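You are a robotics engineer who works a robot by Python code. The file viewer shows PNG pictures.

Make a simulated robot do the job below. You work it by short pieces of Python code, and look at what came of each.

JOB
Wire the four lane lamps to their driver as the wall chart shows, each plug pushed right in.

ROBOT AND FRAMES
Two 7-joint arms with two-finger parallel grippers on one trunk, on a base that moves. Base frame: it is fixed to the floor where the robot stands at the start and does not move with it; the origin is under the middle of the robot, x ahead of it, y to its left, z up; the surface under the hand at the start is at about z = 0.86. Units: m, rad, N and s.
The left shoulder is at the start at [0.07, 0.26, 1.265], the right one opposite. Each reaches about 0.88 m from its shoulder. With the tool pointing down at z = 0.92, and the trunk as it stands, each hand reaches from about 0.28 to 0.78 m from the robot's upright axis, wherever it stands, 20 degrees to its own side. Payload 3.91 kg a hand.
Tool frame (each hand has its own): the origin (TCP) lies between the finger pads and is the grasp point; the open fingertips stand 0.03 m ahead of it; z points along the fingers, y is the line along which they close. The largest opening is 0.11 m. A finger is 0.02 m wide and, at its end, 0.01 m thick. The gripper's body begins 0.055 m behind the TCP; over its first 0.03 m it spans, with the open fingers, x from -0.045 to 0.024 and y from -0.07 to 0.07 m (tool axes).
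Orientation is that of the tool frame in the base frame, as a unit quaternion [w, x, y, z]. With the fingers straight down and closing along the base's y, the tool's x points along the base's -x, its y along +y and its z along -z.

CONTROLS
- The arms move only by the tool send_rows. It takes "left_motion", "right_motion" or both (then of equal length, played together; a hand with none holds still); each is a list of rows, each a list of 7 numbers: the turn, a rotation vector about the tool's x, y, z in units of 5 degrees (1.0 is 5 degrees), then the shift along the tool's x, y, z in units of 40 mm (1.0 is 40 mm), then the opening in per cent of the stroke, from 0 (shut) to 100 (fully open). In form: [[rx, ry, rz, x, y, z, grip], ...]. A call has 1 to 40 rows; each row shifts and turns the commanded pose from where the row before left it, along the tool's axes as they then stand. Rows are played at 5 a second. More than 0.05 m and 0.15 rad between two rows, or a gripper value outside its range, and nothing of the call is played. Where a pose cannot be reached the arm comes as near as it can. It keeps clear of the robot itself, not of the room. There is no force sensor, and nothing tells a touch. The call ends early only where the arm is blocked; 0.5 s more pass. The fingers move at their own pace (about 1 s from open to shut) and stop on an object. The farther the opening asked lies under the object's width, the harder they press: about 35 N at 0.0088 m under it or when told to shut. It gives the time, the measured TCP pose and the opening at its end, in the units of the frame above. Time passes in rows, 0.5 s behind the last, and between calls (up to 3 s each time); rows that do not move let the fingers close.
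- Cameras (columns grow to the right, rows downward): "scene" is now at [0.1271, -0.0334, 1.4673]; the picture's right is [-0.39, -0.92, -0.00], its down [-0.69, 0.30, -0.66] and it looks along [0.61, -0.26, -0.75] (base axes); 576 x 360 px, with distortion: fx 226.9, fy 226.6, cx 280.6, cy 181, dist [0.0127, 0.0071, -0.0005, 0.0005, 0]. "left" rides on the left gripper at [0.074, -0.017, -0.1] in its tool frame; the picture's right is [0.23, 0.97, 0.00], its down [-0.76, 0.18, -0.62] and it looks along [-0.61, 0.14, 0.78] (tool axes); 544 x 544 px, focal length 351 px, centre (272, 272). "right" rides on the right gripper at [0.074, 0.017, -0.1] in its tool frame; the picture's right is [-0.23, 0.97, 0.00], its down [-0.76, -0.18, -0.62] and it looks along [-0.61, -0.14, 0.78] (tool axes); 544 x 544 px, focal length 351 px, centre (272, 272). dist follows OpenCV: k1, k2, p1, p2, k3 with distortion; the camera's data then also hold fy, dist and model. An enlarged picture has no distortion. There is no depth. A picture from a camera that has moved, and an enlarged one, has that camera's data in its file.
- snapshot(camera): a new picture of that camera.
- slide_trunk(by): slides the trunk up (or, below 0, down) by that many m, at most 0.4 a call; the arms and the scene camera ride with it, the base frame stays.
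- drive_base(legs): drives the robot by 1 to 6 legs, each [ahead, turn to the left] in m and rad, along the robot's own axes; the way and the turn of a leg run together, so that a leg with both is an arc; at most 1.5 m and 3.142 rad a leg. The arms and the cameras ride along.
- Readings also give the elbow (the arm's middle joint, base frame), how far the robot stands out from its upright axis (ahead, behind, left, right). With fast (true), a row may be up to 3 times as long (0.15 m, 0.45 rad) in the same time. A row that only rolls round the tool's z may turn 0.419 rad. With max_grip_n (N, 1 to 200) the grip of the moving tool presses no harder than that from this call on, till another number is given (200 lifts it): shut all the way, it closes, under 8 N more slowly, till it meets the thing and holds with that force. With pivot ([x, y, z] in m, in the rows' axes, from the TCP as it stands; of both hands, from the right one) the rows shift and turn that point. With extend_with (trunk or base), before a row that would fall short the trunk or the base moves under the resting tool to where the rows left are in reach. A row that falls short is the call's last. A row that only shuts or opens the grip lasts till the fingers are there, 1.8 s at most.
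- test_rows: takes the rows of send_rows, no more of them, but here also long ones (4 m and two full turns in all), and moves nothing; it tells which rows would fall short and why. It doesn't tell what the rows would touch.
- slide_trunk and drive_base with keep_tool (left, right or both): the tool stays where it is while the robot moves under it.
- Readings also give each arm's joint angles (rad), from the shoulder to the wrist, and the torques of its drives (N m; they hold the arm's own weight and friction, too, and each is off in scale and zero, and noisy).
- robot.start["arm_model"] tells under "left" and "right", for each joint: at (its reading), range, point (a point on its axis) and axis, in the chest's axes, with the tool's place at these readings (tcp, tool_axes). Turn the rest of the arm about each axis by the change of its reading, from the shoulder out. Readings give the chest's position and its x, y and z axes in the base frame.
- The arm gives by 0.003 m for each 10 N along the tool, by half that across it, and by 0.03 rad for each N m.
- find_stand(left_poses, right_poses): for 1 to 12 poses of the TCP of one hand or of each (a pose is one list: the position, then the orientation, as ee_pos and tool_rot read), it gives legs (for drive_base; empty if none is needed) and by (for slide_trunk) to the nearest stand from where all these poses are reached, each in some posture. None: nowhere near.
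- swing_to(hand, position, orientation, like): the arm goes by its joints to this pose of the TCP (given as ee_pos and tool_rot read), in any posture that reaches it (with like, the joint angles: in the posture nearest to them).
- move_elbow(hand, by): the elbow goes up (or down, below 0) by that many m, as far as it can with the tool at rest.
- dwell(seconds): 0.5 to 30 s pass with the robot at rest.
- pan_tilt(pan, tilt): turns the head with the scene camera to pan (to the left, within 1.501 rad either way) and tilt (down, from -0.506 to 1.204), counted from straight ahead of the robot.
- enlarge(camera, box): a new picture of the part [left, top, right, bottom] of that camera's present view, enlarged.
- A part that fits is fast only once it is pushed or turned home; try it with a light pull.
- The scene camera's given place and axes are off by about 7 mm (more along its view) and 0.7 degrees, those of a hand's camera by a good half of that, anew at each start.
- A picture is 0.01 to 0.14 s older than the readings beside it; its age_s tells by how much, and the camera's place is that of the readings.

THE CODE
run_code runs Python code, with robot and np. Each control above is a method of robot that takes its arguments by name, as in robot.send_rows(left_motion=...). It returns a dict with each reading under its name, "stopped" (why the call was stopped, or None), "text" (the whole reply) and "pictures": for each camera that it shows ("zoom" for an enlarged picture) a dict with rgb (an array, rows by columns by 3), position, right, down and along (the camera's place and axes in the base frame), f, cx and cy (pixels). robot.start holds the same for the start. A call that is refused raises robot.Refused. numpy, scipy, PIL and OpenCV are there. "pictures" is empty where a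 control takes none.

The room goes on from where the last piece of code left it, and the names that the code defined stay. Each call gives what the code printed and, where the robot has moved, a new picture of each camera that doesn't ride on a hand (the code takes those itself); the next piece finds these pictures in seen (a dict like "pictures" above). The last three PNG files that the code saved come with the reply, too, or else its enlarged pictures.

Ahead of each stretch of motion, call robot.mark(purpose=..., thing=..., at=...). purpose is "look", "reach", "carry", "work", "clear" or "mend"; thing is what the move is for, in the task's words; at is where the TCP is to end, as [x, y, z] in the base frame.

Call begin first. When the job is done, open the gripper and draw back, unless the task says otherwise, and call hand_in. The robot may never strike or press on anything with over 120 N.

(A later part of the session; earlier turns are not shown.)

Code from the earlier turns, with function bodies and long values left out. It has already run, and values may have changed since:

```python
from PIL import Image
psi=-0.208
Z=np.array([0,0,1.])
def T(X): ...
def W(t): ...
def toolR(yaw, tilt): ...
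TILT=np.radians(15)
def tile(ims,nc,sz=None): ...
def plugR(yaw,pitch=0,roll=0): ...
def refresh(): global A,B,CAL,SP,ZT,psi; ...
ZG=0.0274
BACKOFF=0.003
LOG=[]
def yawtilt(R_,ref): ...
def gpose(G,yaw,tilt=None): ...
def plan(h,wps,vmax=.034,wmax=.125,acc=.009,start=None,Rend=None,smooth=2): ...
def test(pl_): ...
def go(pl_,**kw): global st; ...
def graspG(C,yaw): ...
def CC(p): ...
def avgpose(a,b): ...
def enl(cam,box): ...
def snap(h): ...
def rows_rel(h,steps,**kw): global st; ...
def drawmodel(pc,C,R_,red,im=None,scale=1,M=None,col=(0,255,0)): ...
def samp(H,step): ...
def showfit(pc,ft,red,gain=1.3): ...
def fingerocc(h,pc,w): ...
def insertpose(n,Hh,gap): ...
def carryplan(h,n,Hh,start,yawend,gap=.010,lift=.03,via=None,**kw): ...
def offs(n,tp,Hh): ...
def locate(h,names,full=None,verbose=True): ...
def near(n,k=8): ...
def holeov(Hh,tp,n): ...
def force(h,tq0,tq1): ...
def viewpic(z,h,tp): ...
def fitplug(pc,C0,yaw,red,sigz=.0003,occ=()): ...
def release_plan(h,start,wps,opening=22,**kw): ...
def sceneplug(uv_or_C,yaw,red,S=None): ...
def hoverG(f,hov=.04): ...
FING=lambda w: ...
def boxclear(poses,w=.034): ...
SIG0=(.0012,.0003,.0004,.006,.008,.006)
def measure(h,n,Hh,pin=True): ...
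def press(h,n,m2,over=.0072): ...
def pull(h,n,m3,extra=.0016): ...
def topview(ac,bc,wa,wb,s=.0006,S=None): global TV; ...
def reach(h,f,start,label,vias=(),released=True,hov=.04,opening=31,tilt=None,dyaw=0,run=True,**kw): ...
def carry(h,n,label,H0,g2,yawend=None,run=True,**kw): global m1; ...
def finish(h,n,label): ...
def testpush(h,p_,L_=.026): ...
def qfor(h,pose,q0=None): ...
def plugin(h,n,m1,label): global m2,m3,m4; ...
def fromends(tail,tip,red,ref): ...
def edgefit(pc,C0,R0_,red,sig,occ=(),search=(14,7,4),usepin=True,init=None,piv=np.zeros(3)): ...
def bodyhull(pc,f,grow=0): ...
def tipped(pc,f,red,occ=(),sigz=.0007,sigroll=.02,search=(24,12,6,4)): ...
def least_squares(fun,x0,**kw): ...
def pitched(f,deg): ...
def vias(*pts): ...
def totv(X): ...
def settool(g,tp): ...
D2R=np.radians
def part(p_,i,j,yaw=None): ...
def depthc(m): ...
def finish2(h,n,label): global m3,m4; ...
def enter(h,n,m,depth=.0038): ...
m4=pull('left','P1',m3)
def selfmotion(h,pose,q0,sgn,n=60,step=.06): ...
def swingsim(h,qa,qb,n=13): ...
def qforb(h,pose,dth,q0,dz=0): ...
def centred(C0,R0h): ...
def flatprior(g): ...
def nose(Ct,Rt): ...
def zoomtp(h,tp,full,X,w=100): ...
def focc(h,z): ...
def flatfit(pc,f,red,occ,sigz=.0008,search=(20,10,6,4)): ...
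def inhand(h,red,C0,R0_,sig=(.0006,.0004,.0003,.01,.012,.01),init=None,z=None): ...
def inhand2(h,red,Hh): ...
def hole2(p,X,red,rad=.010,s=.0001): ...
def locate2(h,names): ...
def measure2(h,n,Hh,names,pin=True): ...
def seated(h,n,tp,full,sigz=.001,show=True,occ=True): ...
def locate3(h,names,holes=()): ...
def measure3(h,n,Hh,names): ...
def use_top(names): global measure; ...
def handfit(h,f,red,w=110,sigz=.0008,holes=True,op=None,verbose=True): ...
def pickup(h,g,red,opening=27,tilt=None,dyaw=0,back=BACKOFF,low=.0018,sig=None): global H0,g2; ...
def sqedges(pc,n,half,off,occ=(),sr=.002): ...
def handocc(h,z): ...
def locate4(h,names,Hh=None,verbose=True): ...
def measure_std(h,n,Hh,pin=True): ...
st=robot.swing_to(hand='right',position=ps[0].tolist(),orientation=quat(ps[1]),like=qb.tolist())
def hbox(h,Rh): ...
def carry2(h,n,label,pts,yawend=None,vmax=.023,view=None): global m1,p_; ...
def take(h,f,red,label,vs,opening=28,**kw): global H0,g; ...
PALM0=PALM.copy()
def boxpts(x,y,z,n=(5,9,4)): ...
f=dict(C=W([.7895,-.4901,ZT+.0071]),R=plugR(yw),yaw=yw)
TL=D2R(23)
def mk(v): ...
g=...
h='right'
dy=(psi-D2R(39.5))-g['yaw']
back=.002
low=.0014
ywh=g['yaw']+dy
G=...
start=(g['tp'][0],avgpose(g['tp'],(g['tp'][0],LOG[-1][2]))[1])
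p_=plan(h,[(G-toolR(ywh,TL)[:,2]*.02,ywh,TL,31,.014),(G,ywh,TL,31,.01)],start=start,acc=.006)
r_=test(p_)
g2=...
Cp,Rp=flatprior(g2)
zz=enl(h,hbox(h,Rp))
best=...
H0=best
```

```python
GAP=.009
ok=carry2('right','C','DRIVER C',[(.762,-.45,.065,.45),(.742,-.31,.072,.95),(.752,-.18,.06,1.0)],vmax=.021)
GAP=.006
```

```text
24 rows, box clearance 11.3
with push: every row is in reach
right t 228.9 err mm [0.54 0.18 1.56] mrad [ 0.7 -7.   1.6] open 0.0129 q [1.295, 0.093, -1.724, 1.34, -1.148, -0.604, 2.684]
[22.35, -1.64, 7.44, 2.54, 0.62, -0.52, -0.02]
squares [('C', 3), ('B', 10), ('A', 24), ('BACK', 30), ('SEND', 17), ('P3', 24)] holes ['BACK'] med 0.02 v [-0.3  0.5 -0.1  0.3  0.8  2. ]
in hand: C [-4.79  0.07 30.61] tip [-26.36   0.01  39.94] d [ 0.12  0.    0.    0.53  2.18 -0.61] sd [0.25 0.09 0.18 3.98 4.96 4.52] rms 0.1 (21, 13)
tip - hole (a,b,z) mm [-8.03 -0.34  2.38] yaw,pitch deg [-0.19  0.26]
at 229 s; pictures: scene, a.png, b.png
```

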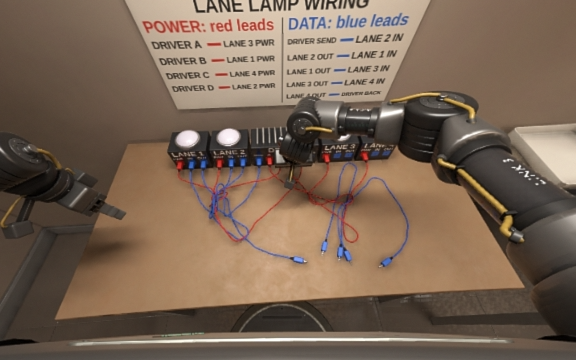

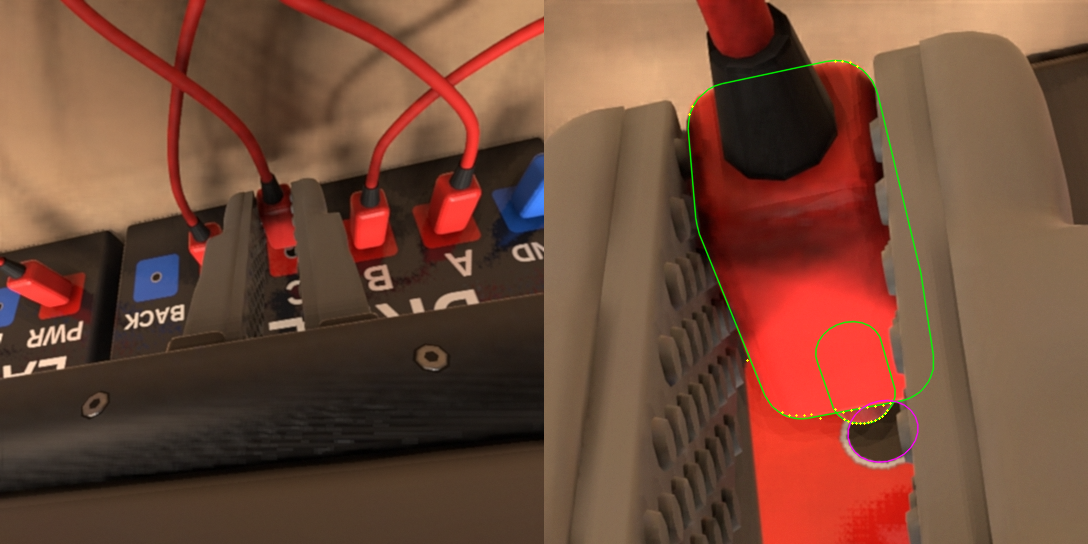

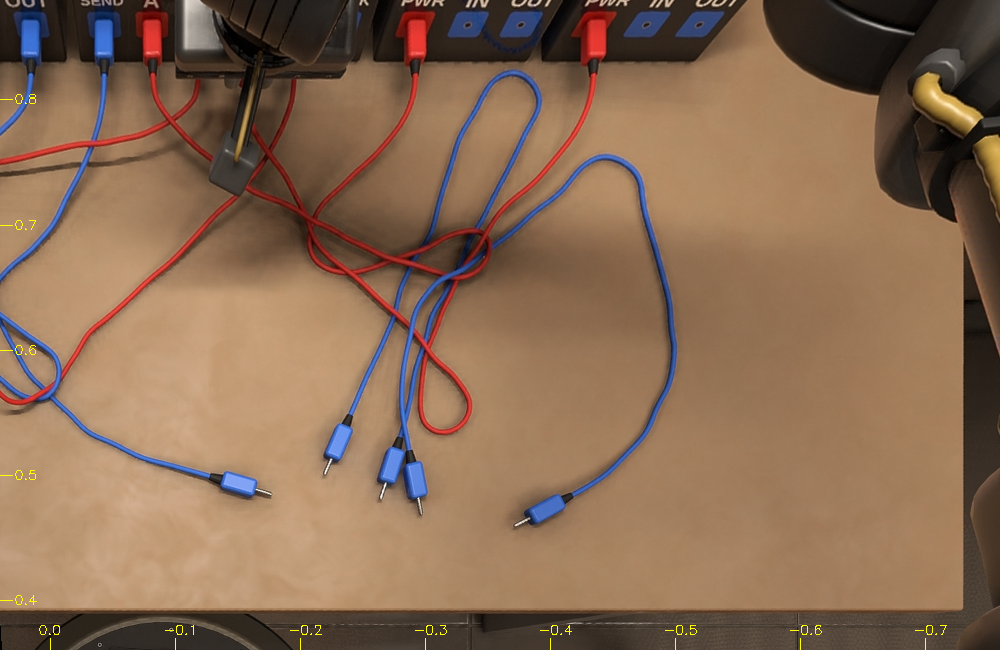

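```python
m=finish('right','C','DRIVER C')
```

```text
right t 230.5 moved [10.52 -0.38 -2.7 ] open 0.0129 stopped None tq [24.68, -1.73, 8.11, 1.24, 1.1, -0.86, -0.07]
squares [('C', 4), ('B', 11), ('A', 24), ('BACK', 36), ('SEND', 14), ('P3', 24)] holes ['BACK'] med 0.02 v [-0.3  0.8 -0.1  0.   0.1  1.4]
slip [-0.16  0.07  0.09 -0.01 -1.58 -0.25] rms 0.1 (19, 0)
tip - hole (a,b,z) mm [ 2.52  0.13 -0.08] yaw,pitch deg [-0.13  0.13]
force [4.  0.6 0.6]
right t 232.2 moved [8.39 0.49 0.7 ] open 0.0129 stopped None tq [29.86, 0.34, 9.42, -2.02, 2.94, -2.88, -0.11]
squares [('C', 4), ('B', 12), ('A', 24), ('BACK', 36), ('P3', 24)] holes ['BACK'] med 0.01 v [-0.7  0.5 -0.8  0.4  0.7  2.4]
slip [-0.08 -0.1   0.14  0.54 -2.1  -2.53] rms 0.13 (20, 0)
tip - hole (a,b,z) mm [10.37 -0.09 -0.13] yaw,pitch deg [-0.17 -0.51]
force [18.5  1.6 -0.9]
depth along ray corrected 10.17
right t 233.3 moved [-1.61 -0.14 -0.1 ] open 0.0129 stopped None tq [21.53, -2.44, 7.25, 3.2, 0.29, 0.13, -0.03]
squares [('C', 4), ('B', 12), ('A', 24), ('BACK', 36), ('P3', 23)] holes ['BACK'] med 0.02 v [-0.9  0.4  0.1  0.8  1.5  1. ]
slip [-0.02 -0.11  0.11  0.52 -1.57 -2.04] rms 0.12 (19, 0)
tip - hole (a,b,z) mm [10.45 -0.09 -0.06] yaw,pitch deg [-0.24  0.42]
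force [-3.3  0.1  0.7]
after pull 10.36
at 233 s; pictures: scene, a.png
```

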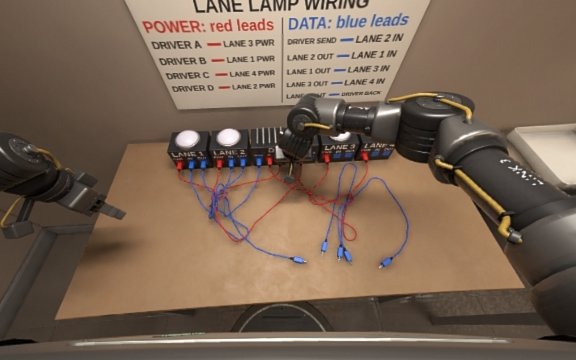

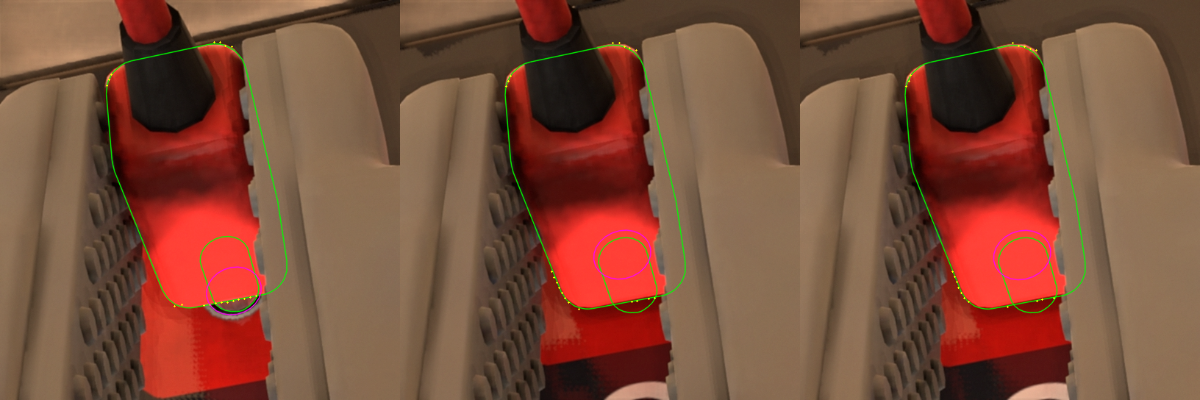

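```python
S=snap('scene')
im=topview(0.56,-0.27,0.30,0.40,.0004,S=S);Image.fromarray(im).save('a.png')
FP={}
for n_,(a,b,y_) in dict(B5b=(.472,-.395,118),B5a=(.495,-.293,188),B4b=(.507,-.274,160),B4a=(.526,-.231,158),B3a=(.492,-.1505,255)).items():
    print(n_,end=' ');FP[n_]=sceneplug(W([a,b,ZT+.007]),psi+D2R(y_),False,S)
Image.fromarray(tile([FP[k]['im'] for k in FP],5,(240,240))).save('b.png')
Image.fromarray(topview(0.68,0.02,0.36,0.46,.0005,S=S)).save('c.png')
```

```text
B5b plug [ 471.8 -394.7  868.4] h 7.0 yaw 118.3 pitch,roll [-1.7 -1.6] rms 0.56 (123, 75) coarse rms 0.25
B5a plug [ 495.2 -290.8  868.4] h 7.0 yaw 192.0 pitch,roll [-0.3 -0.4] rms 0.64 (129, 101) coarse rms 0.31
B4b plug [ 506.4 -272.3  868.3] h 7.0 yaw 163.8 pitch,roll [-0.6 -0.3] rms 0.7 (123, 77) coarse rms 0.18
B4a plug [ 525.2 -230.2  868.3] h 6.9 yaw 157.9 pitch,roll [-0.8  0.1] rms 0.76 (122, 86) coarse rms 0.33
B3a plug [ 491.8 -150.5  868.3] h 7.0 yaw 254.0 pitch,roll [0.3 0.3] rms 0.54 (122, 79) coarse rms 0.46
at 233 s; pictures: a.png, b.png, c.png
```

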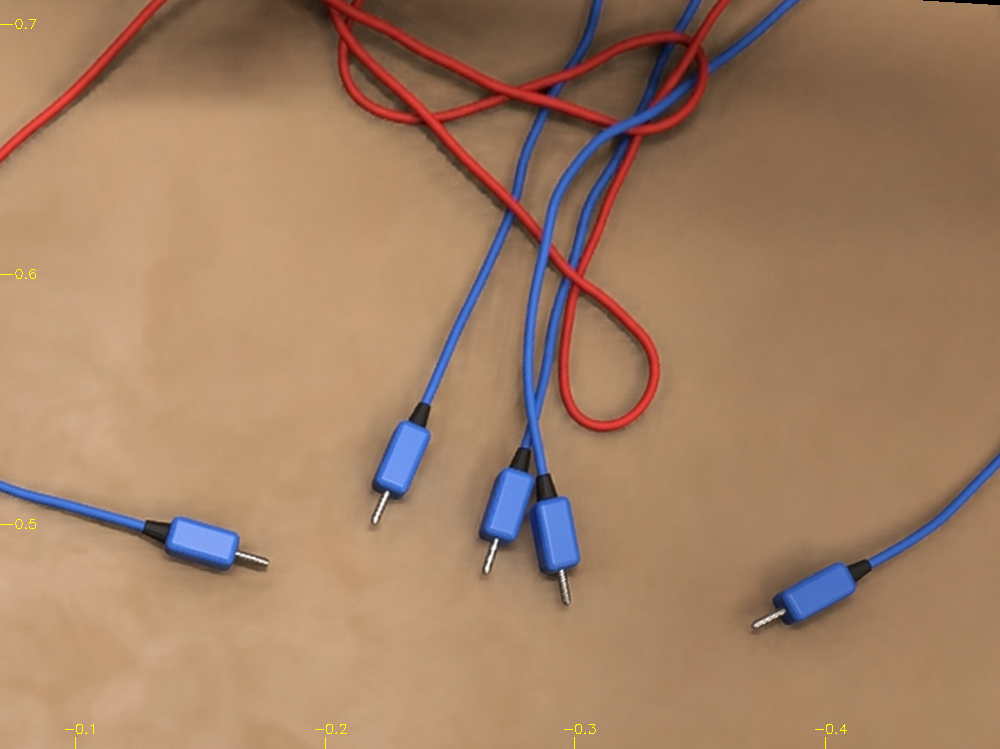

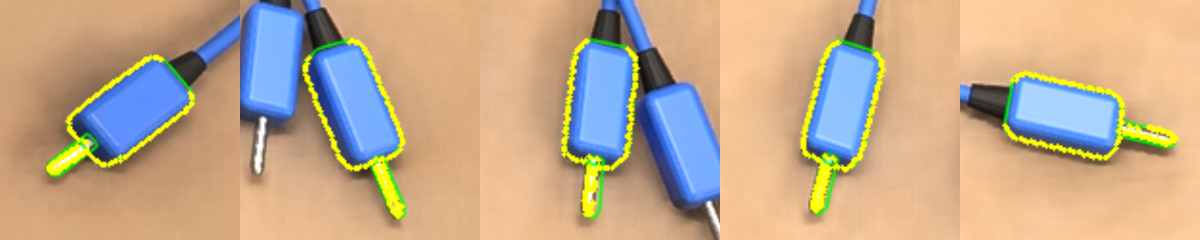

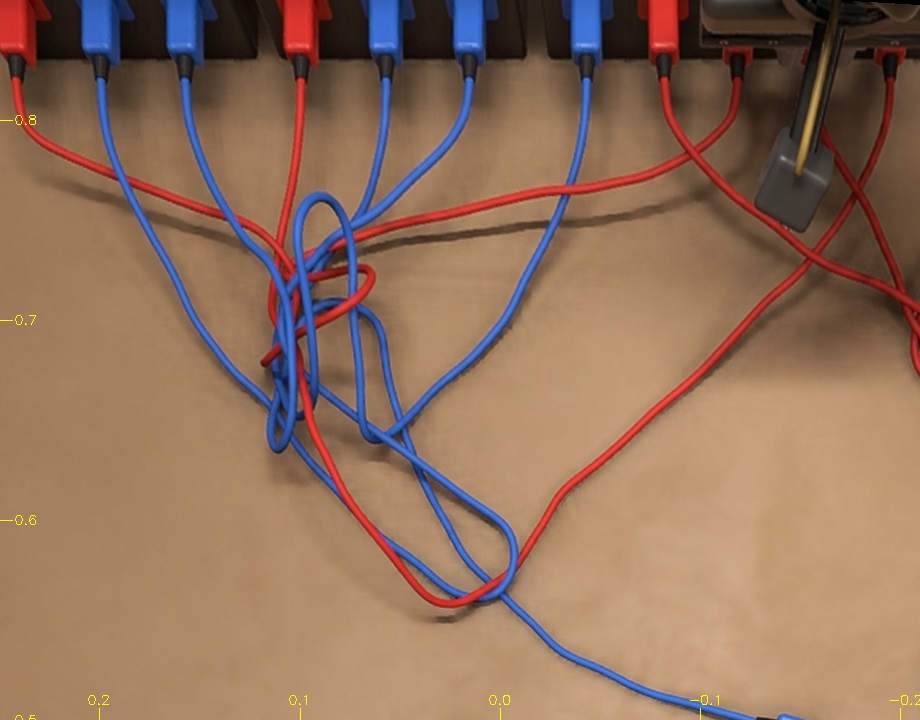

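```python
PALM=PALM0
f=FP['B5a'];AH=.021
fa=dict(C=f['C']+f['R'][:,0]*AH,R=f['R'],yaw=f['yaw'])
p_=reach('right',fa,m4['start'],'blue plug for LANE 3 OUT',vias=[(.72,-.18,.09,.18,20),(.56,-.26,.075,.75,18)],opening=18,hov=.035,run=False,wmax=.14)
r_=robot.test_rows(right_motion=p_['rows'][:38]+[[0,0,0,0,0,.45,18]]*2);print(r_['text'])
for po in p_['poses'][::3]: print(np.round(T(po[0])-[0,0,ZT],3),np.round(np.degrees(np.array(yawtilt(po[1],psi+1.6))-[psi,0]),1))
```

```text
30 rows; every row is in reach
box clearance 12.5
every row is in reach
[ 0.798 -0.155  0.07 ] [ 0.  23.7]
[ 0.763 -0.164  0.103] [ 7.6 23.4]
[ 0.718 -0.183  0.115] [30.9 22.3]
[ 0.68  -0.202  0.115] [54.2 21.3]
[ 0.649 -0.22   0.113] [77.6 20.2]
[ 0.621 -0.237  0.11 ] [100.9  19.1]
[ 0.593 -0.253  0.106] [124.2  18.1]
[ 0.561 -0.267  0.1  ] [147.6  17. ]
[ 0.527 -0.28   0.086] [170.9  16. ]
[ 0.496 -0.29   0.069] [190.5  15.1]
at 233 s; pictures: scene
```

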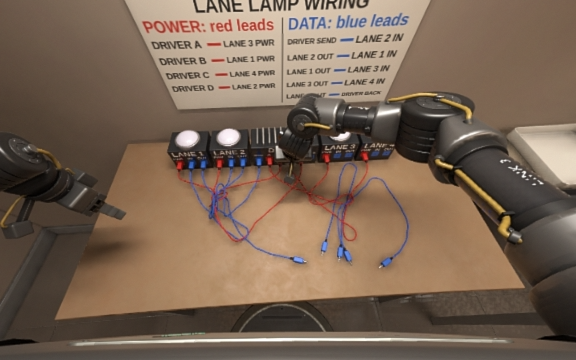

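```python
robot.mark(purpose='reach',thing='blue plug for LANE 3 OUT',at=gpose(graspG(f['C'],f['yaw']),f['yaw'])[0].tolist());go(p_)
g=handfit('right',f,False,holes=False)
gb=handfit('right',FP['B4b'],False,holes=False)
Image.fromarray(tile([g['full']['rgb'],g['im'],gb['im']],3,(480,480))).save('a.png')
```

```text
right t 239.8 err mm [-1.7  -2.11  0.63] mrad [-0.9 -1.1 -3.3] open 0.0208 q [1.421, 0.384, -2.063, 2.159, -1.203, -0.152, -0.105]
holes [] res None v [0. 0. 0. 0. 0. 0.]
plug [ 494.5 -291.   868.3] h 6.9 yaw 193.8 pitch,roll [0.7 0.8] rms 0.11 (121, 34) coarse rms 0.47
in tool [18.4 -1.2 58.3] nose -5.6
holes [] res None v [0. 0. 0. 0. 0. 0.]
plug [ 506.2 -272.4  868.5] h 7.1 yaw 162.9 pitch,roll [ 1.3 -0.7] rms 0.07 (125, 56) coarse rms 0.21
in tool [ 33.2 -16.9  54.1] nose -7.8
at 240 s; pictures: scene, a.png
```

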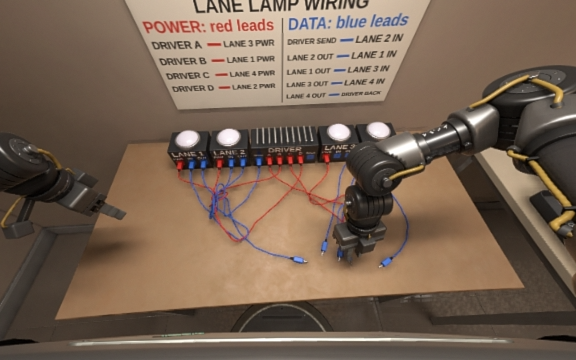

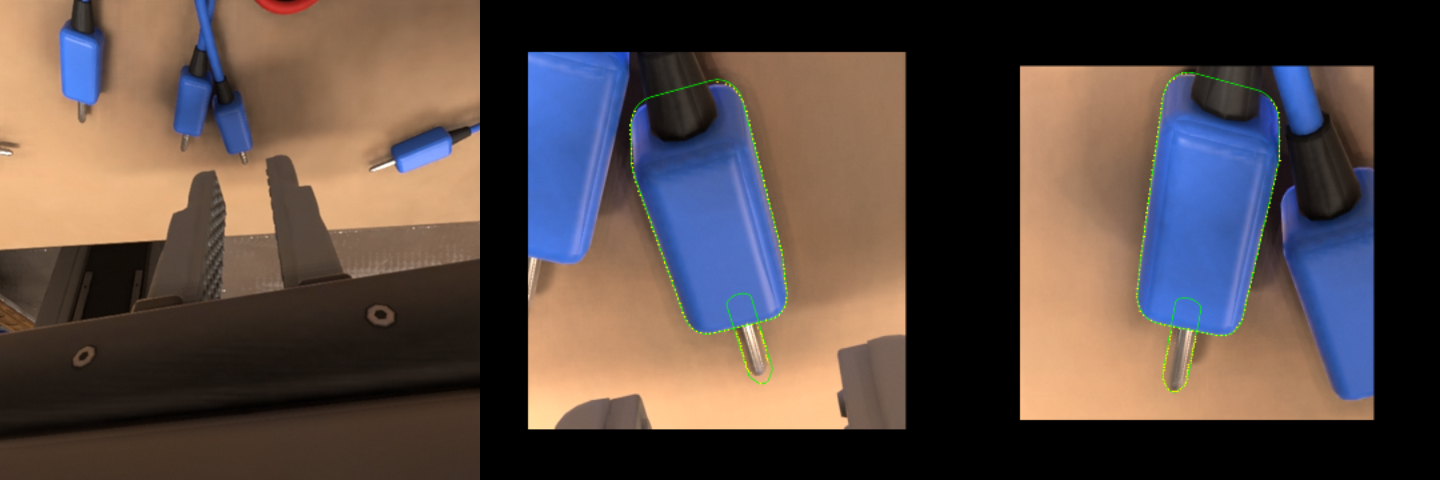

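```python
h='right';yw=g['yaw']-D2R(1.5);R_=plugR(yw)
Gz=g['C'][2]-.0071+.002+.01*np.sin(TILT)+(.03-ZG)*np.cos(TILT)
G=np.r_[(g['C']-BACKOFF*R_[:,0]+.0008*R_[:,1])[:2],Gz]
start=(g['tp'][0],avgpose(g['tp'],(g['tp'][0],LOG[-1][2]))[1])
p_=plan(h,[(G+R_[:,0]*.021+Z*.015,yw,TILT,18,.013),(G+R_[:,0]*.020+Z*.002,yw,TILT,18,.008),(G+R_[:,0]*.013,yw,TILT,18,.006),(G-R_[:,0]*.001,yw,TILT,18,.006)],start=start,acc=.005)
r_=test(p_)
if 'every row is in reach' in r_['text']:
    go(p_);g2=handfit(h,g,False,holes=False)
    print('corner over table',round((min((g2['tp'][0]+g2['tp'][1]@[s,0,.03])[2] for s in(-.01,.01))-(g2['C'][2]-.0071))*1e3,1))
    Image.fromarray(tile([g2['full']['rgb'],g2['im']],2,(544,544))).save('a.png')
```

```text
10 rows; every row is in reach
right t 242.2 err mm [ 0.34 -0.56 -0.56] mrad [ 0.6 -1.1  3.3] open 0.0208 q [1.374, 0.363, -2.094, 2.033, -1.161, -0.162, -0.202]
holes [] res None v [0. 0. 0. 0. 0. 0.]
plug [ 496.3 -290.2  868.2] h 6.9 yaw 191.1 pitch,roll [0.6 0.2] rms 0.07 (111, 34) coarse rms 0.71
in tool [-2.8 -1.  27.6] nose 6.4
corner over table 1.5
at 242 s; pictures: scene, a.png
```

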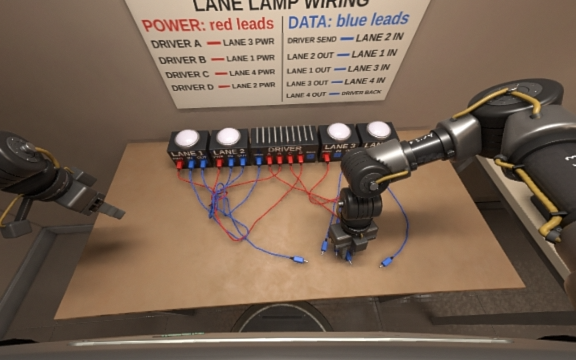

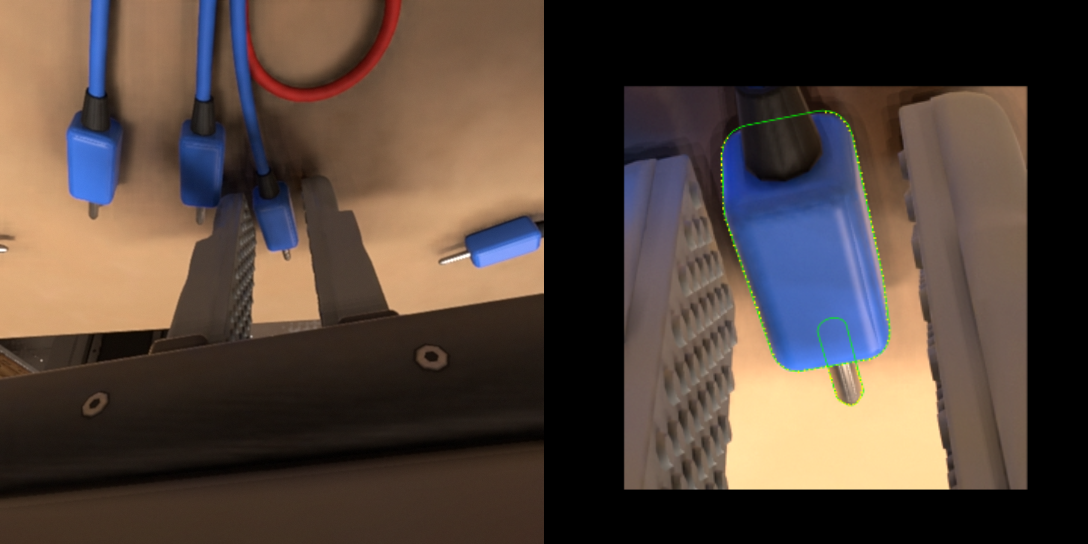

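```python
rows_rel(h,[([0,0,0],0)])
H0=inhand(h,False,*flatprior(g2),sig=SIG0)
if H0['rms']<.15 and .012<st['right_opening']<.0145:
    ok=carry2('right','O3','LANE 3 OUT',[(.525,-.297,.075,.15),(.65,-.33,.10,.62),(.75,-.36,.066,.97)],vmax=.022)
```

```text
right t 242.9 moved [ 0.2   0.04 -0.1 ] open 0.0129 stopped None tq [18.17, -0.33, 5.72, 3.36, 0.0, 0.09, -0.07]
in hand: C [-4.23  0.06 28.1 ] tip [-31.24  -0.14  35.48] d [ 1.54  0.06 -0.07 -0.41  3.04 -7.15] sd [0.3  0.08 0.28 5.89 5.91 3.3 ] rms 0.14 (26, 18)
34 rows, box clearance 26.7
with push: every row is in reach
right t 250.1 err mm [0.14 0.48 0.29] mrad [-1.3 -5.6 -2.7] open 0.0129 q [1.358, 0.522, -1.785, 1.45, -1.044, -0.347, 2.389]
[22.95, 0.25, 8.05, 1.73, 0.57, -0.4, -0.04]
squares [('O3', 4), ('I3', 20), ('P4', 5), ('P3', 24), ('I4', 36), ('O4', 36)] holes ['I3', 'I4', 'O4'] med 0.02 v [-0.6  0.4 -0.2  1.   1.3  1.6]
in hand: C [-4.43  0.35 28.19] tip [-31.46   0.34  35.51] d [ 0.22  0.28 -0.03  0.33 -2.3   7.1 ] sd [0.19 0.07 0.18 3.93 4.96 3.23] rms 0.11 (30, 32)
tip - hole (a,b,z) mm [-5.19  1.1   0.96] yaw,pitch deg [0.24 0.46]
at 250 s; pictures: scene, a.png, b.png
```

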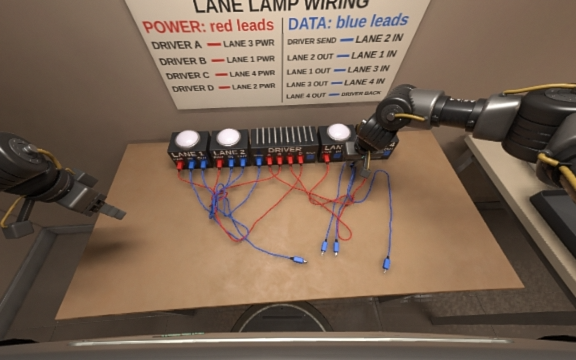

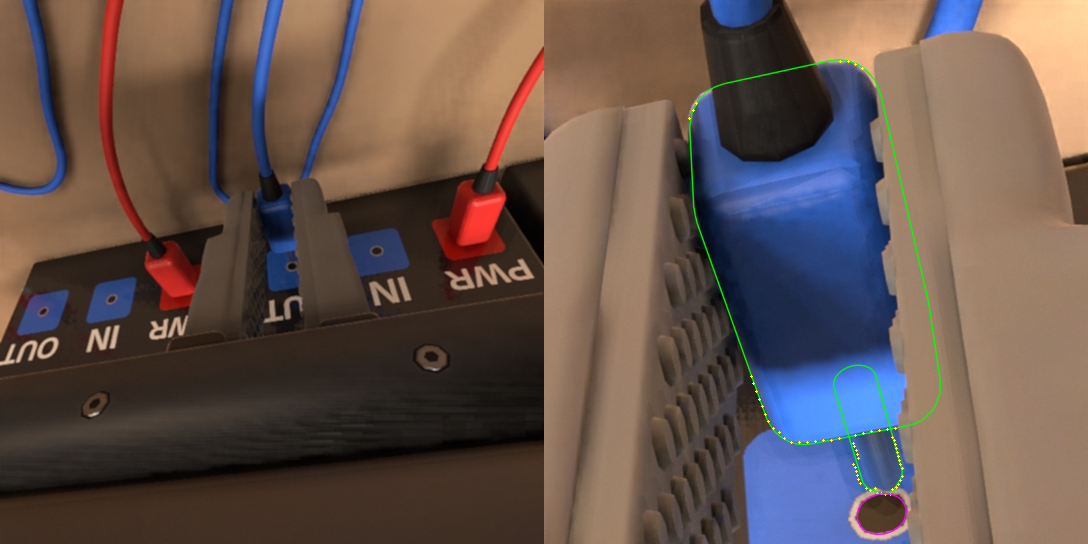

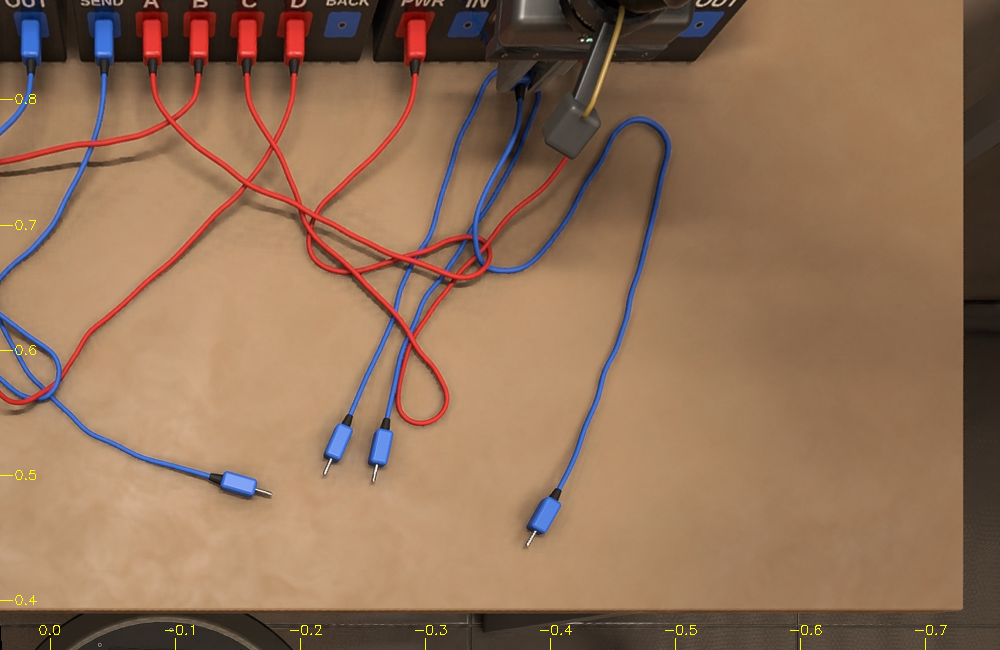

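```python
m=finish('right','O3','LANE 3 OUT')
S=snap('scene')
for n_,(a,b,y_) in dict(B5b=(.468,-.395,152),B4b=(.521,-.265,168),B4a=(.526,-.231,158)).items():
    print(n_,end=' ');FP[n_]=sceneplug(W([a,b,ZT+.007]),psi+D2R(y_),False,S)
Image.fromarray(tile([FP[k]['im'] for k in('B5b','B4b','B4a')],3,(240,240))).save('b.png')
```

```text
right t 251.3 moved [8.72 0.35 0.  ] open 0.0128 stopped None tq [24.48, -0.88, 8.86, 1.39, 1.3, -0.34, -0.09]
squares [('O3', 4), ('I3', 24), ('P4', 7), ('P3', 24), ('I4', 36), ('O4', 36)] holes ['I3', 'I4', 'O4'] med 0.02 v [-1.5  0.3 -0.8  0.6  4.   0.6]
slip [ 0.01  0.07 -0.03 -0.65  0.57  1.91] rms 0.11 (32, 0)
tip - hole (a,b,z) mm [3.25 0.01 0.31] yaw,pitch deg [0.27 0.22]
force [2.5 1.5 0.3]
right t 253.2 moved [10.62 -1.79  0.2 ] open 0.0128 stopped None tq [30.6, -0.67, 11.21, -2.84, 4.18, -2.49, -0.19]
squares [('O3', 3), ('I3', 26), ('P4', 13), ('P3', 24), ('I4', 36), ('O4', 24)] holes ['I3', 'I4', 'O4'] med 0.01 v [-0.3  0.5 -0.2  0.7  1.3  1.4]
slip [-0.12 -0.03  0.1  -0.74 -1.23  0.88] rms 0.1 (27, 0)
tip - hole (a,b,z) mm [13.73  0.07  0.48] yaw,pitch deg [ 0.25 -0.51]
force [20.3  0.2 -2.6]
depth along ray corrected 14.27
right t 254.3 moved [-0.68 -0.15 -0.8 ] open 0.0128 stopped None tq [20.72, -0.7, 7.23, 2.94, 0.39, 0.48, -0.12]
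squares [('O3', 3), ('I3', 26), ('P4', 13), ('P3', 24), ('I4', 36), ('O4', 24)] holes ['I3', 'I4', 'O4'] med 0.02 v [ 0.1  1.1 -0.3  2.3  0.7  0.6]
slip [-0.1  -0.05  0.09 -0.5  -1.23  0.32] rms 0.08 (27, 0)
tip - hole (a,b,z) mm [13.68  0.07  0.64] yaw,pitch deg [-0.    0.55]
force [-3.1  2.  -1.9]
after pull 14.43
B5b plug [ 466.8 -393.9  868.4] h 7.0 yaw 149.1 pitch,roll [-0.1 -0.1] rms 0.76 (124, 79) coarse rms 0.27
B4b plug [ 521.1 -264.1  868.3] h 7.0 yaw 167.4 pitch,roll [-0.8  0.3] rms 0.66 (122, 87) coarse rms 0.3
B4a plug [ 525.  -230.4  868.3] h 7.0 yaw 158.4 pitch,roll [-0.5 -0.1] rms 0.77 (121, 86) coarse rms 0.3
at 254 s; pictures: scene, a.png, b.png
```

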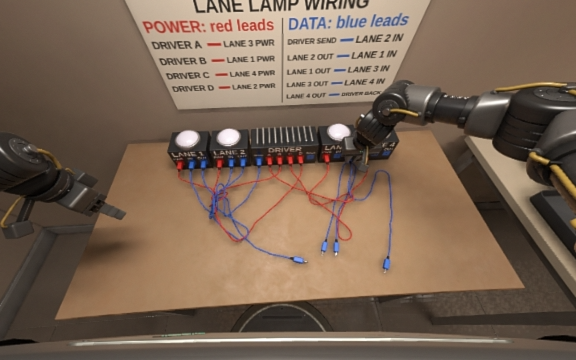

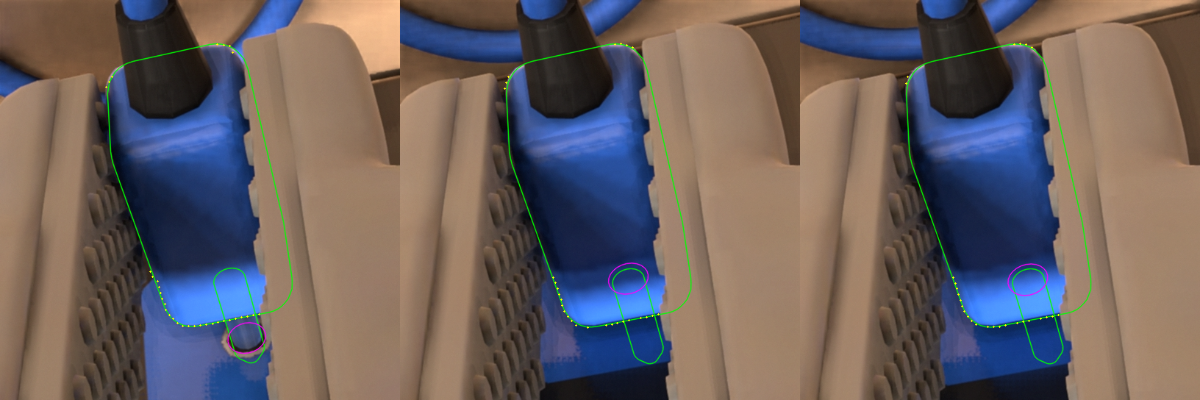

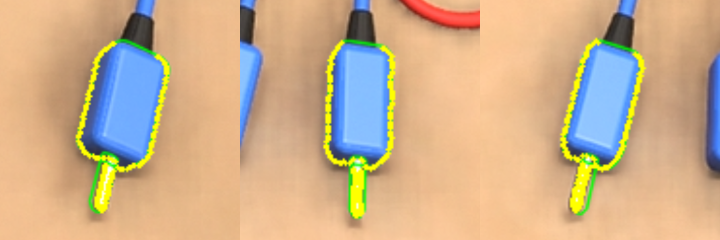

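```python
f=FP['B5b']
H0=take('right',f,False,'blue plug for LANE 4 IN',[(.72,-.375,.085,.2),(.55,-.395,.072,.8)],opening=27)
```

```text
27 rows; every row is in reach
box clearance 11.7
right t 260.3 err mm [-0.52 -0.94  0.64] mrad [-0.7 -1.2 -1.3] open 0.0298 q [1.433, 0.892, -2.068, 2.224, -1.073, -0.166, 0.155]
holes [] res None v [0. 0. 0. 0. 0. 0.]
plug [ 466.7 -395.4  868.2] h 6.9 yaw 150.6 pitch,roll [0.8 0.5] rms 0.05 (118, 47) coarse rms 0.35
in tool [-1.1  0.4 68.5] nose 16.0
box clearance 277.7
right t 261.9 err mm [ 0.36 -0.4   0.51] mrad [ 0.2 -2.2 -1.4] open 0.0298 q [1.326, 0.859, -2.08, 2.143, -1.018, -0.232, 0.07]
holes [] res None v [0. 0. 0. 0. 0. 0.]
plug [ 466.7 -394.6  868.5] h 7.2 yaw 150.6 pitch,roll [0.5 0.3] rms 0.06 (112, 33) coarse rms 0.66
in tool [-3.5 -0.9 27.5] nose 7.1
corner over table 1.2
right t 262.4 moved [0.08 0.12 0.1 ] open 0.013 stopped None tq [14.6, 1.75, 5.09, 3.98, 0.18, 0.11, -0.04]
in hand: C [-3.48  0.29 27.74] tip [-30.47   0.32  35.2 ] d [ 0.03  0.29 -0.22  0.05  4.37  1.2 ] sd [0.29 0.08 0.28 5.76 4.68 3.23] rms 0.06 (30, 34)
at 262 s; pictures: scene, a.png
```

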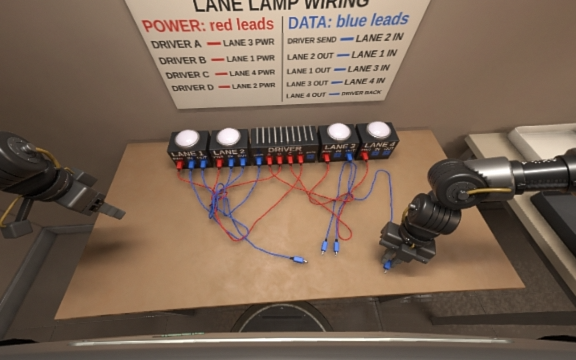

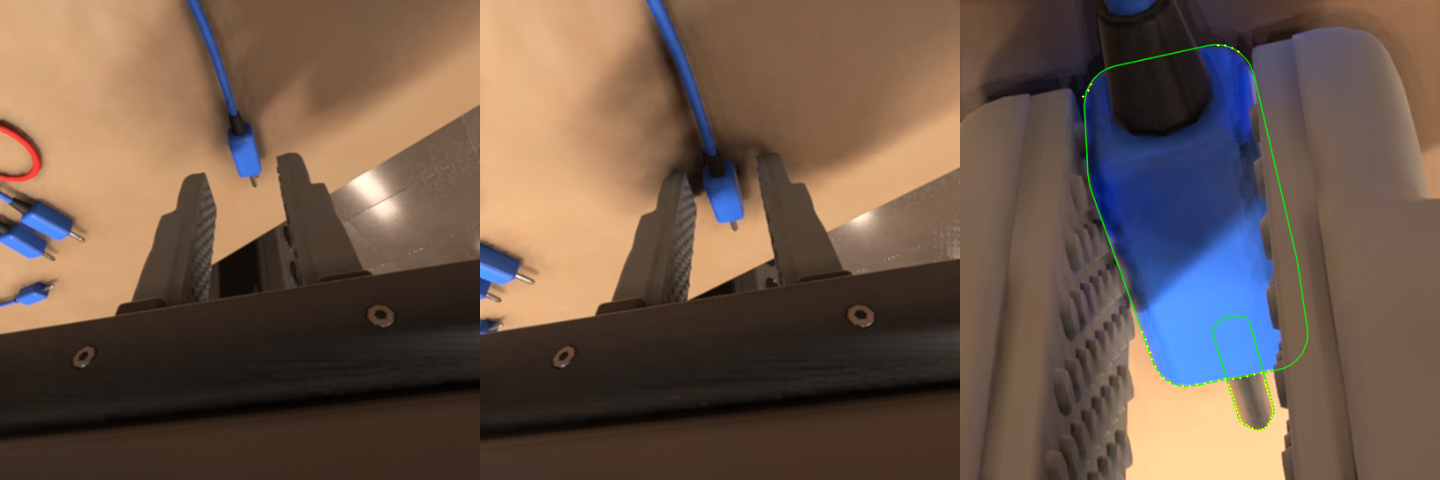

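```python
ok=carry2('right','I4','LANE 4 IN',[(.495,-.40,.072,.22),(.63,-.425,.095,.72),(.745,-.455,.068,.98)],vmax=.022)
```

```text
30 rows, box clearance 26.2
with push: every row is in reach
right t 268.8 err mm [ 1.12  0.13 -1.23] mrad [-0.9  3.6 -5. ] open 0.0131 q [1.405, 0.679, -1.88, 1.408, -0.93, -0.229, 2.217]
[21.95, 1.48, 7.7, 1.26, 0.63, -0.34, -0.03]
squares [('I4', 4), ('P4', 12), ('O3', 20)] holes [] med 0.01 v [-0.6  1.1 -0.8  0.1 -0.   1. ]
in hand: C [-3.62  0.32 27.79] tip [-30.58   0.56  35.33] d [ 0.14  0.03 -0.01  0.57  2.91  7.39] sd [0.2  0.07 0.18 3.94 4.89 3.41] rms 0.1 (30, 27)
tip - hole (a,b,z) mm [-3.56  0.48  0.14] yaw,pitch deg [ 0.76 -0.29]
at 269 s; pictures: scene, a.png, b.png
```

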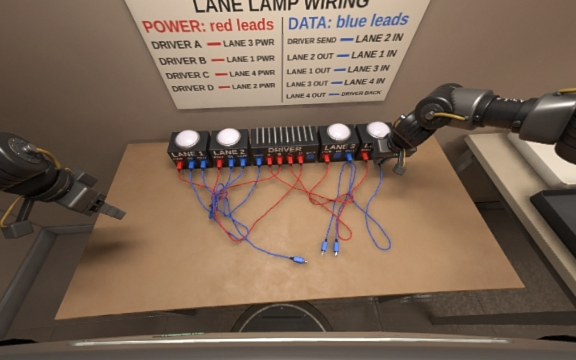

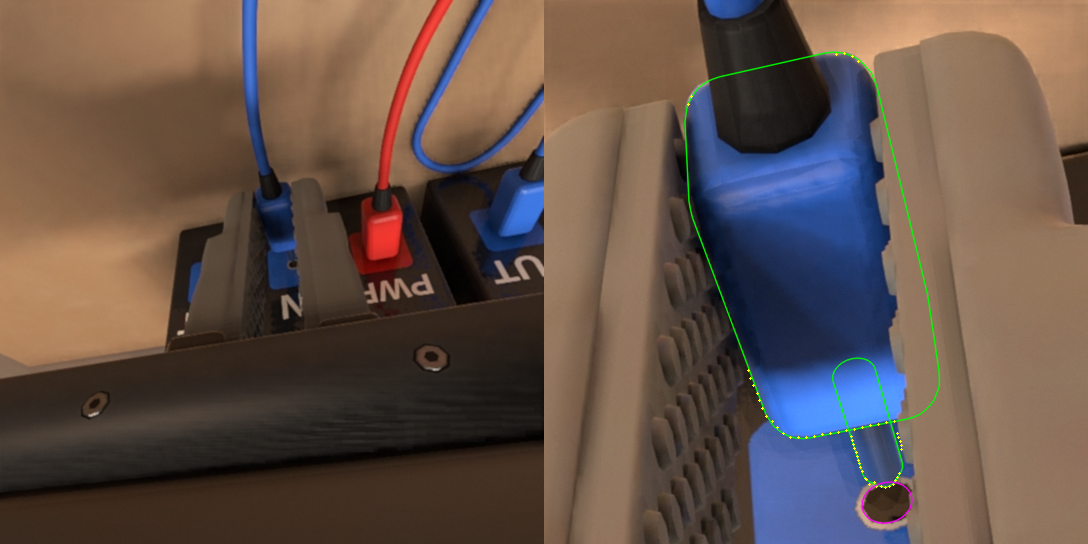

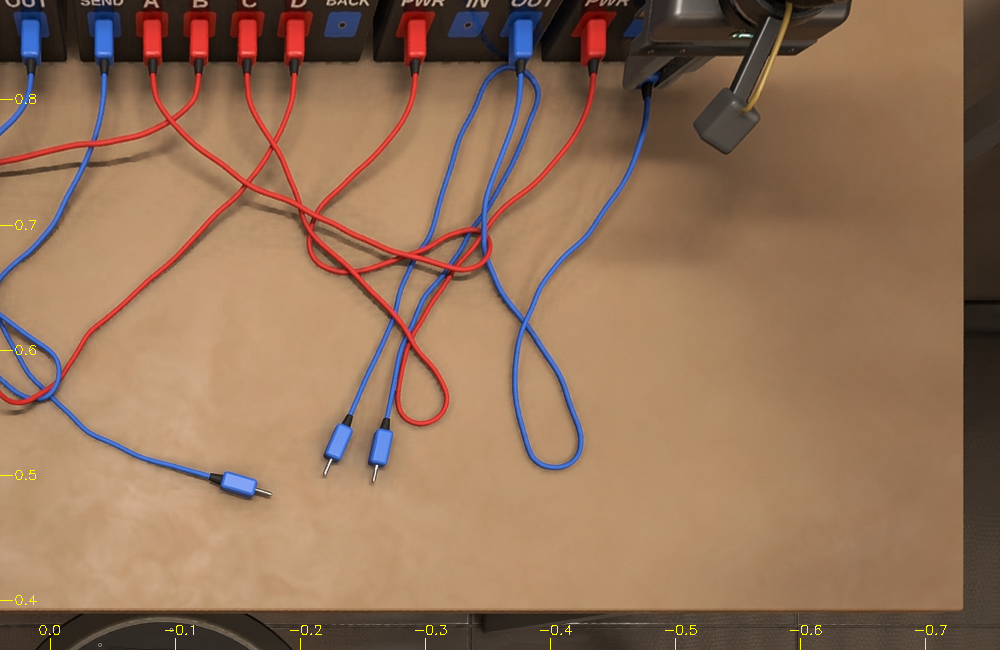

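```python
m=finish('right','I4','LANE 4 IN')
S=snap('scene')
for n_ in ('B4b','B4a','B3a'):
    print(n_,end=' ');FP[n_]=sceneplug(FP[n_]['C'],FP[n_]['yaw'],False,S)
Image.fromarray(topview(0.66,-0.33,0.42,0.46,.0005,S=S)).save('b.png')
```

```text
right t 270.2 moved [6.63 0.11 0.2 ] open 0.013 stopped None tq [22.94, 0.79, 8.16, 0.02, 0.9, -0.49, -0.08]
squares [('I4', 4), ('P4', 13), ('O3', 19)] holes [] med 0.02 v [-1.1  0.8 -0.2  0.1 -0.2  1.3]
slip [ 0.1   0.06 -0.07 -0.37  0.98  1.72] rms 0.11 (31, 0)
tip - hole (a,b,z) mm [2.81 0.29 0.2 ] yaw,pitch deg [ 0.84 -0.43]
force [ 2.8 -0.5 -0.6]
right t 271.9 moved [10.11 -0.37  1.1 ] open 0.013 stopped None tq [29.05, 0.79, 11.02, -3.75, 3.88, -2.35, -0.1]
squares [('I4', 3), ('O4', 11), ('P4', 15), ('O3', 17)] holes [] med 0.02 v [ 0.3  1.3 -0.   0.1  0.1  0.7]
slip [ 0.13 -0.07 -0.01  0.05  0.16 -0.31] rms 0.09 (24, 0)
tip - hole (a,b,z) mm [13.78  0.17  0.31] yaw,pitch deg [ 0.78 -1.18]
force [18.5 -3.1 -1.6]
depth along ray corrected 14.12
right t 272.9 moved [1.46 0.83 0.6 ] open 0.013 stopped None tq [21.38, 0.99, 7.25, 1.66, 0.15, 0.13, -0.08]
squares [('I4', 3), ('O4', 11), ('P4', 15), ('O3', 16)] holes [] med 0.02 v [-0.5  0.6 -0.   0.4 -0.2  1.1]
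slip [ 0.15 -0.1  -0.03  0.18  0.45 -0.7 ] rms 0.09 (26, 0)
tip - hole (a,b,z) mm [13.81  0.17  0.41] yaw,pitch deg [ 0.56 -0.3 ]
force [-2.6  0.6  0.6]
after pull 14.28
B4b plug [ 521.  -263.8  868.3] h 6.9 yaw 169.8 pitch,roll [-0.6  0.5] rms 0.72 (122, 85) coarse rms 0.3
B4a plug [ 525.2 -230.3  868.3] h 6.9 yaw 158.1 pitch,roll [-0.8 -0.2] rms 0.76 (122, 86) coarse rms 0.33
B3a plug [ 491.7 -150.6  868.3] h 7.0 yaw 254.1 pitch,roll [0.4 0.4] rms 0.57 (122, 76) coarse rms 0.46
at 273 s; pictures: scene, a.png, b.png
```

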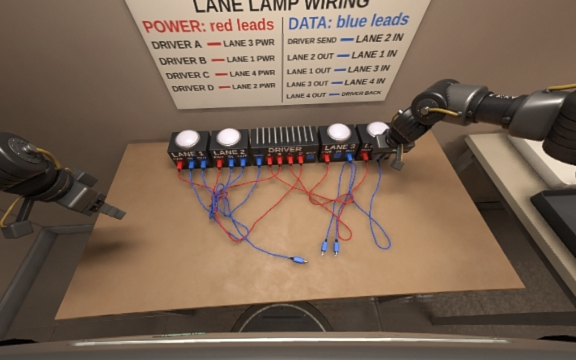

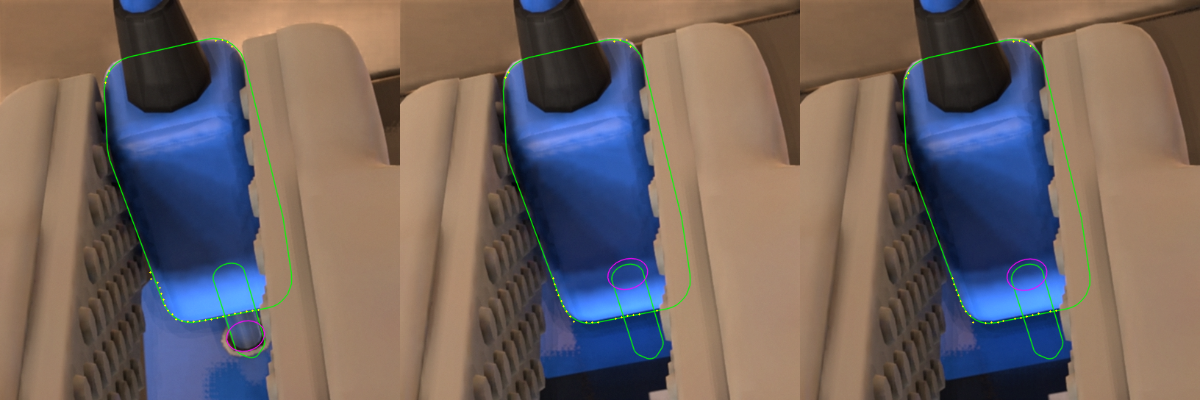

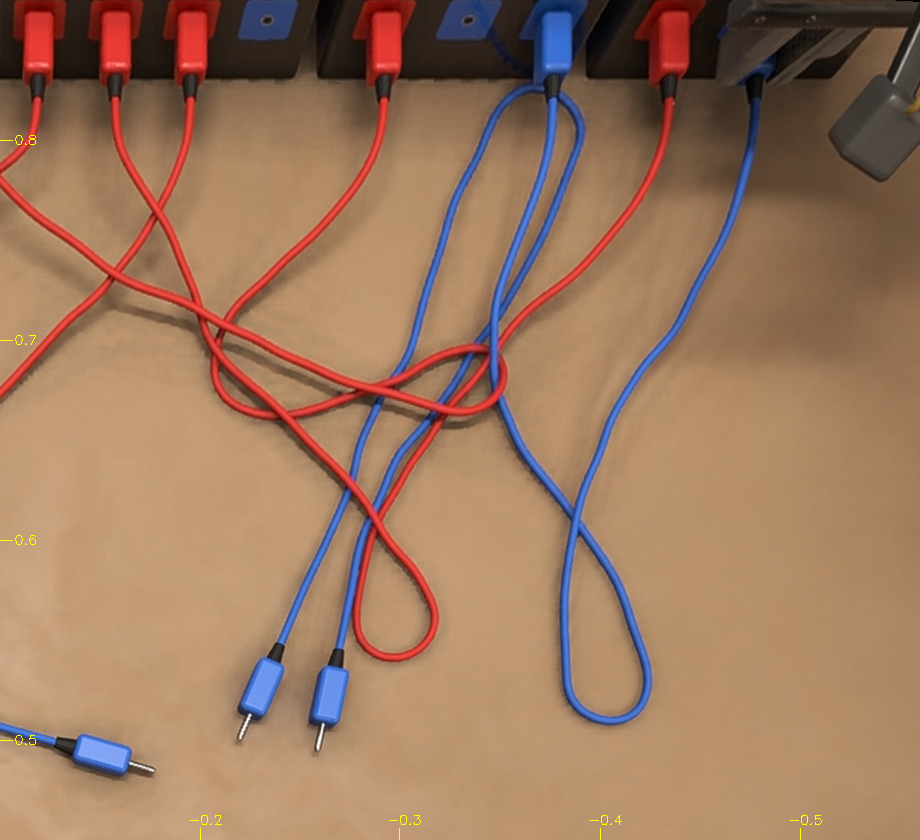

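```python
f=FP['B4a']
H0=take('right',f,False,'blue plug for DRIVER BACK',[(.73,-.425,.088,.2),(.585,-.285,.074,.8)],opening=19)
```

```text
28 rows; every row is in reach
box clearance 10.9
right t 279.2 err mm [-0.84 -0.21 -1.91] mrad [ 0.6 -2.7  0. ] open 0.0209 q [1.503, 0.326, -2.101, 2.009, -0.988, -0.04, 0.37]
holes [] res None v [0. 0. 0. 0. 0. 0.]
plug [ 525.4 -231.   868.1] h 6.7 yaw 156.6 pitch,roll [0.6 0. ] rms 0.08 (117, 44) coarse rms 0.44
in tool [-2.   0.1 66.4] nose 16.1
box clearance 224.1
right t 280.8 err mm [ 0.42 -0.06  0.24] mrad [-0.5 -3.4  3.5] open 0.0209 q [1.415, 0.314, -2.124, 1.951, -0.958, -0.105, 0.351]
holes [] res None v [0. 0. 0. 0. 0. 0.]
plug [ 526.5 -231.9  868. ] h 6.6 yaw 156.5 pitch,roll [0.6 0.3] rms 0.08 (109, 34) coarse rms 0.72
in tool [-1.7  0.4 28.2] nose 5.5
corner over table 2.3
right t 281.6 moved [ 0.08  0.12 -0.2 ] open 0.0128 stopped None tq [18.98, -0.56, 6.62, 3.13, 0.31, 0.13, -0.06]
in hand: C [-2.02  0.14 28.43] tip [-29.01   0.14  35.89] d [ 0.39  0.14 -0.08 -0.78  4.3   0.03] sd [0.28 0.08 0.27 5.77 4.72 3.01] rms 0.06 (29, 34)
at 282 s; pictures: scene, a.png
```

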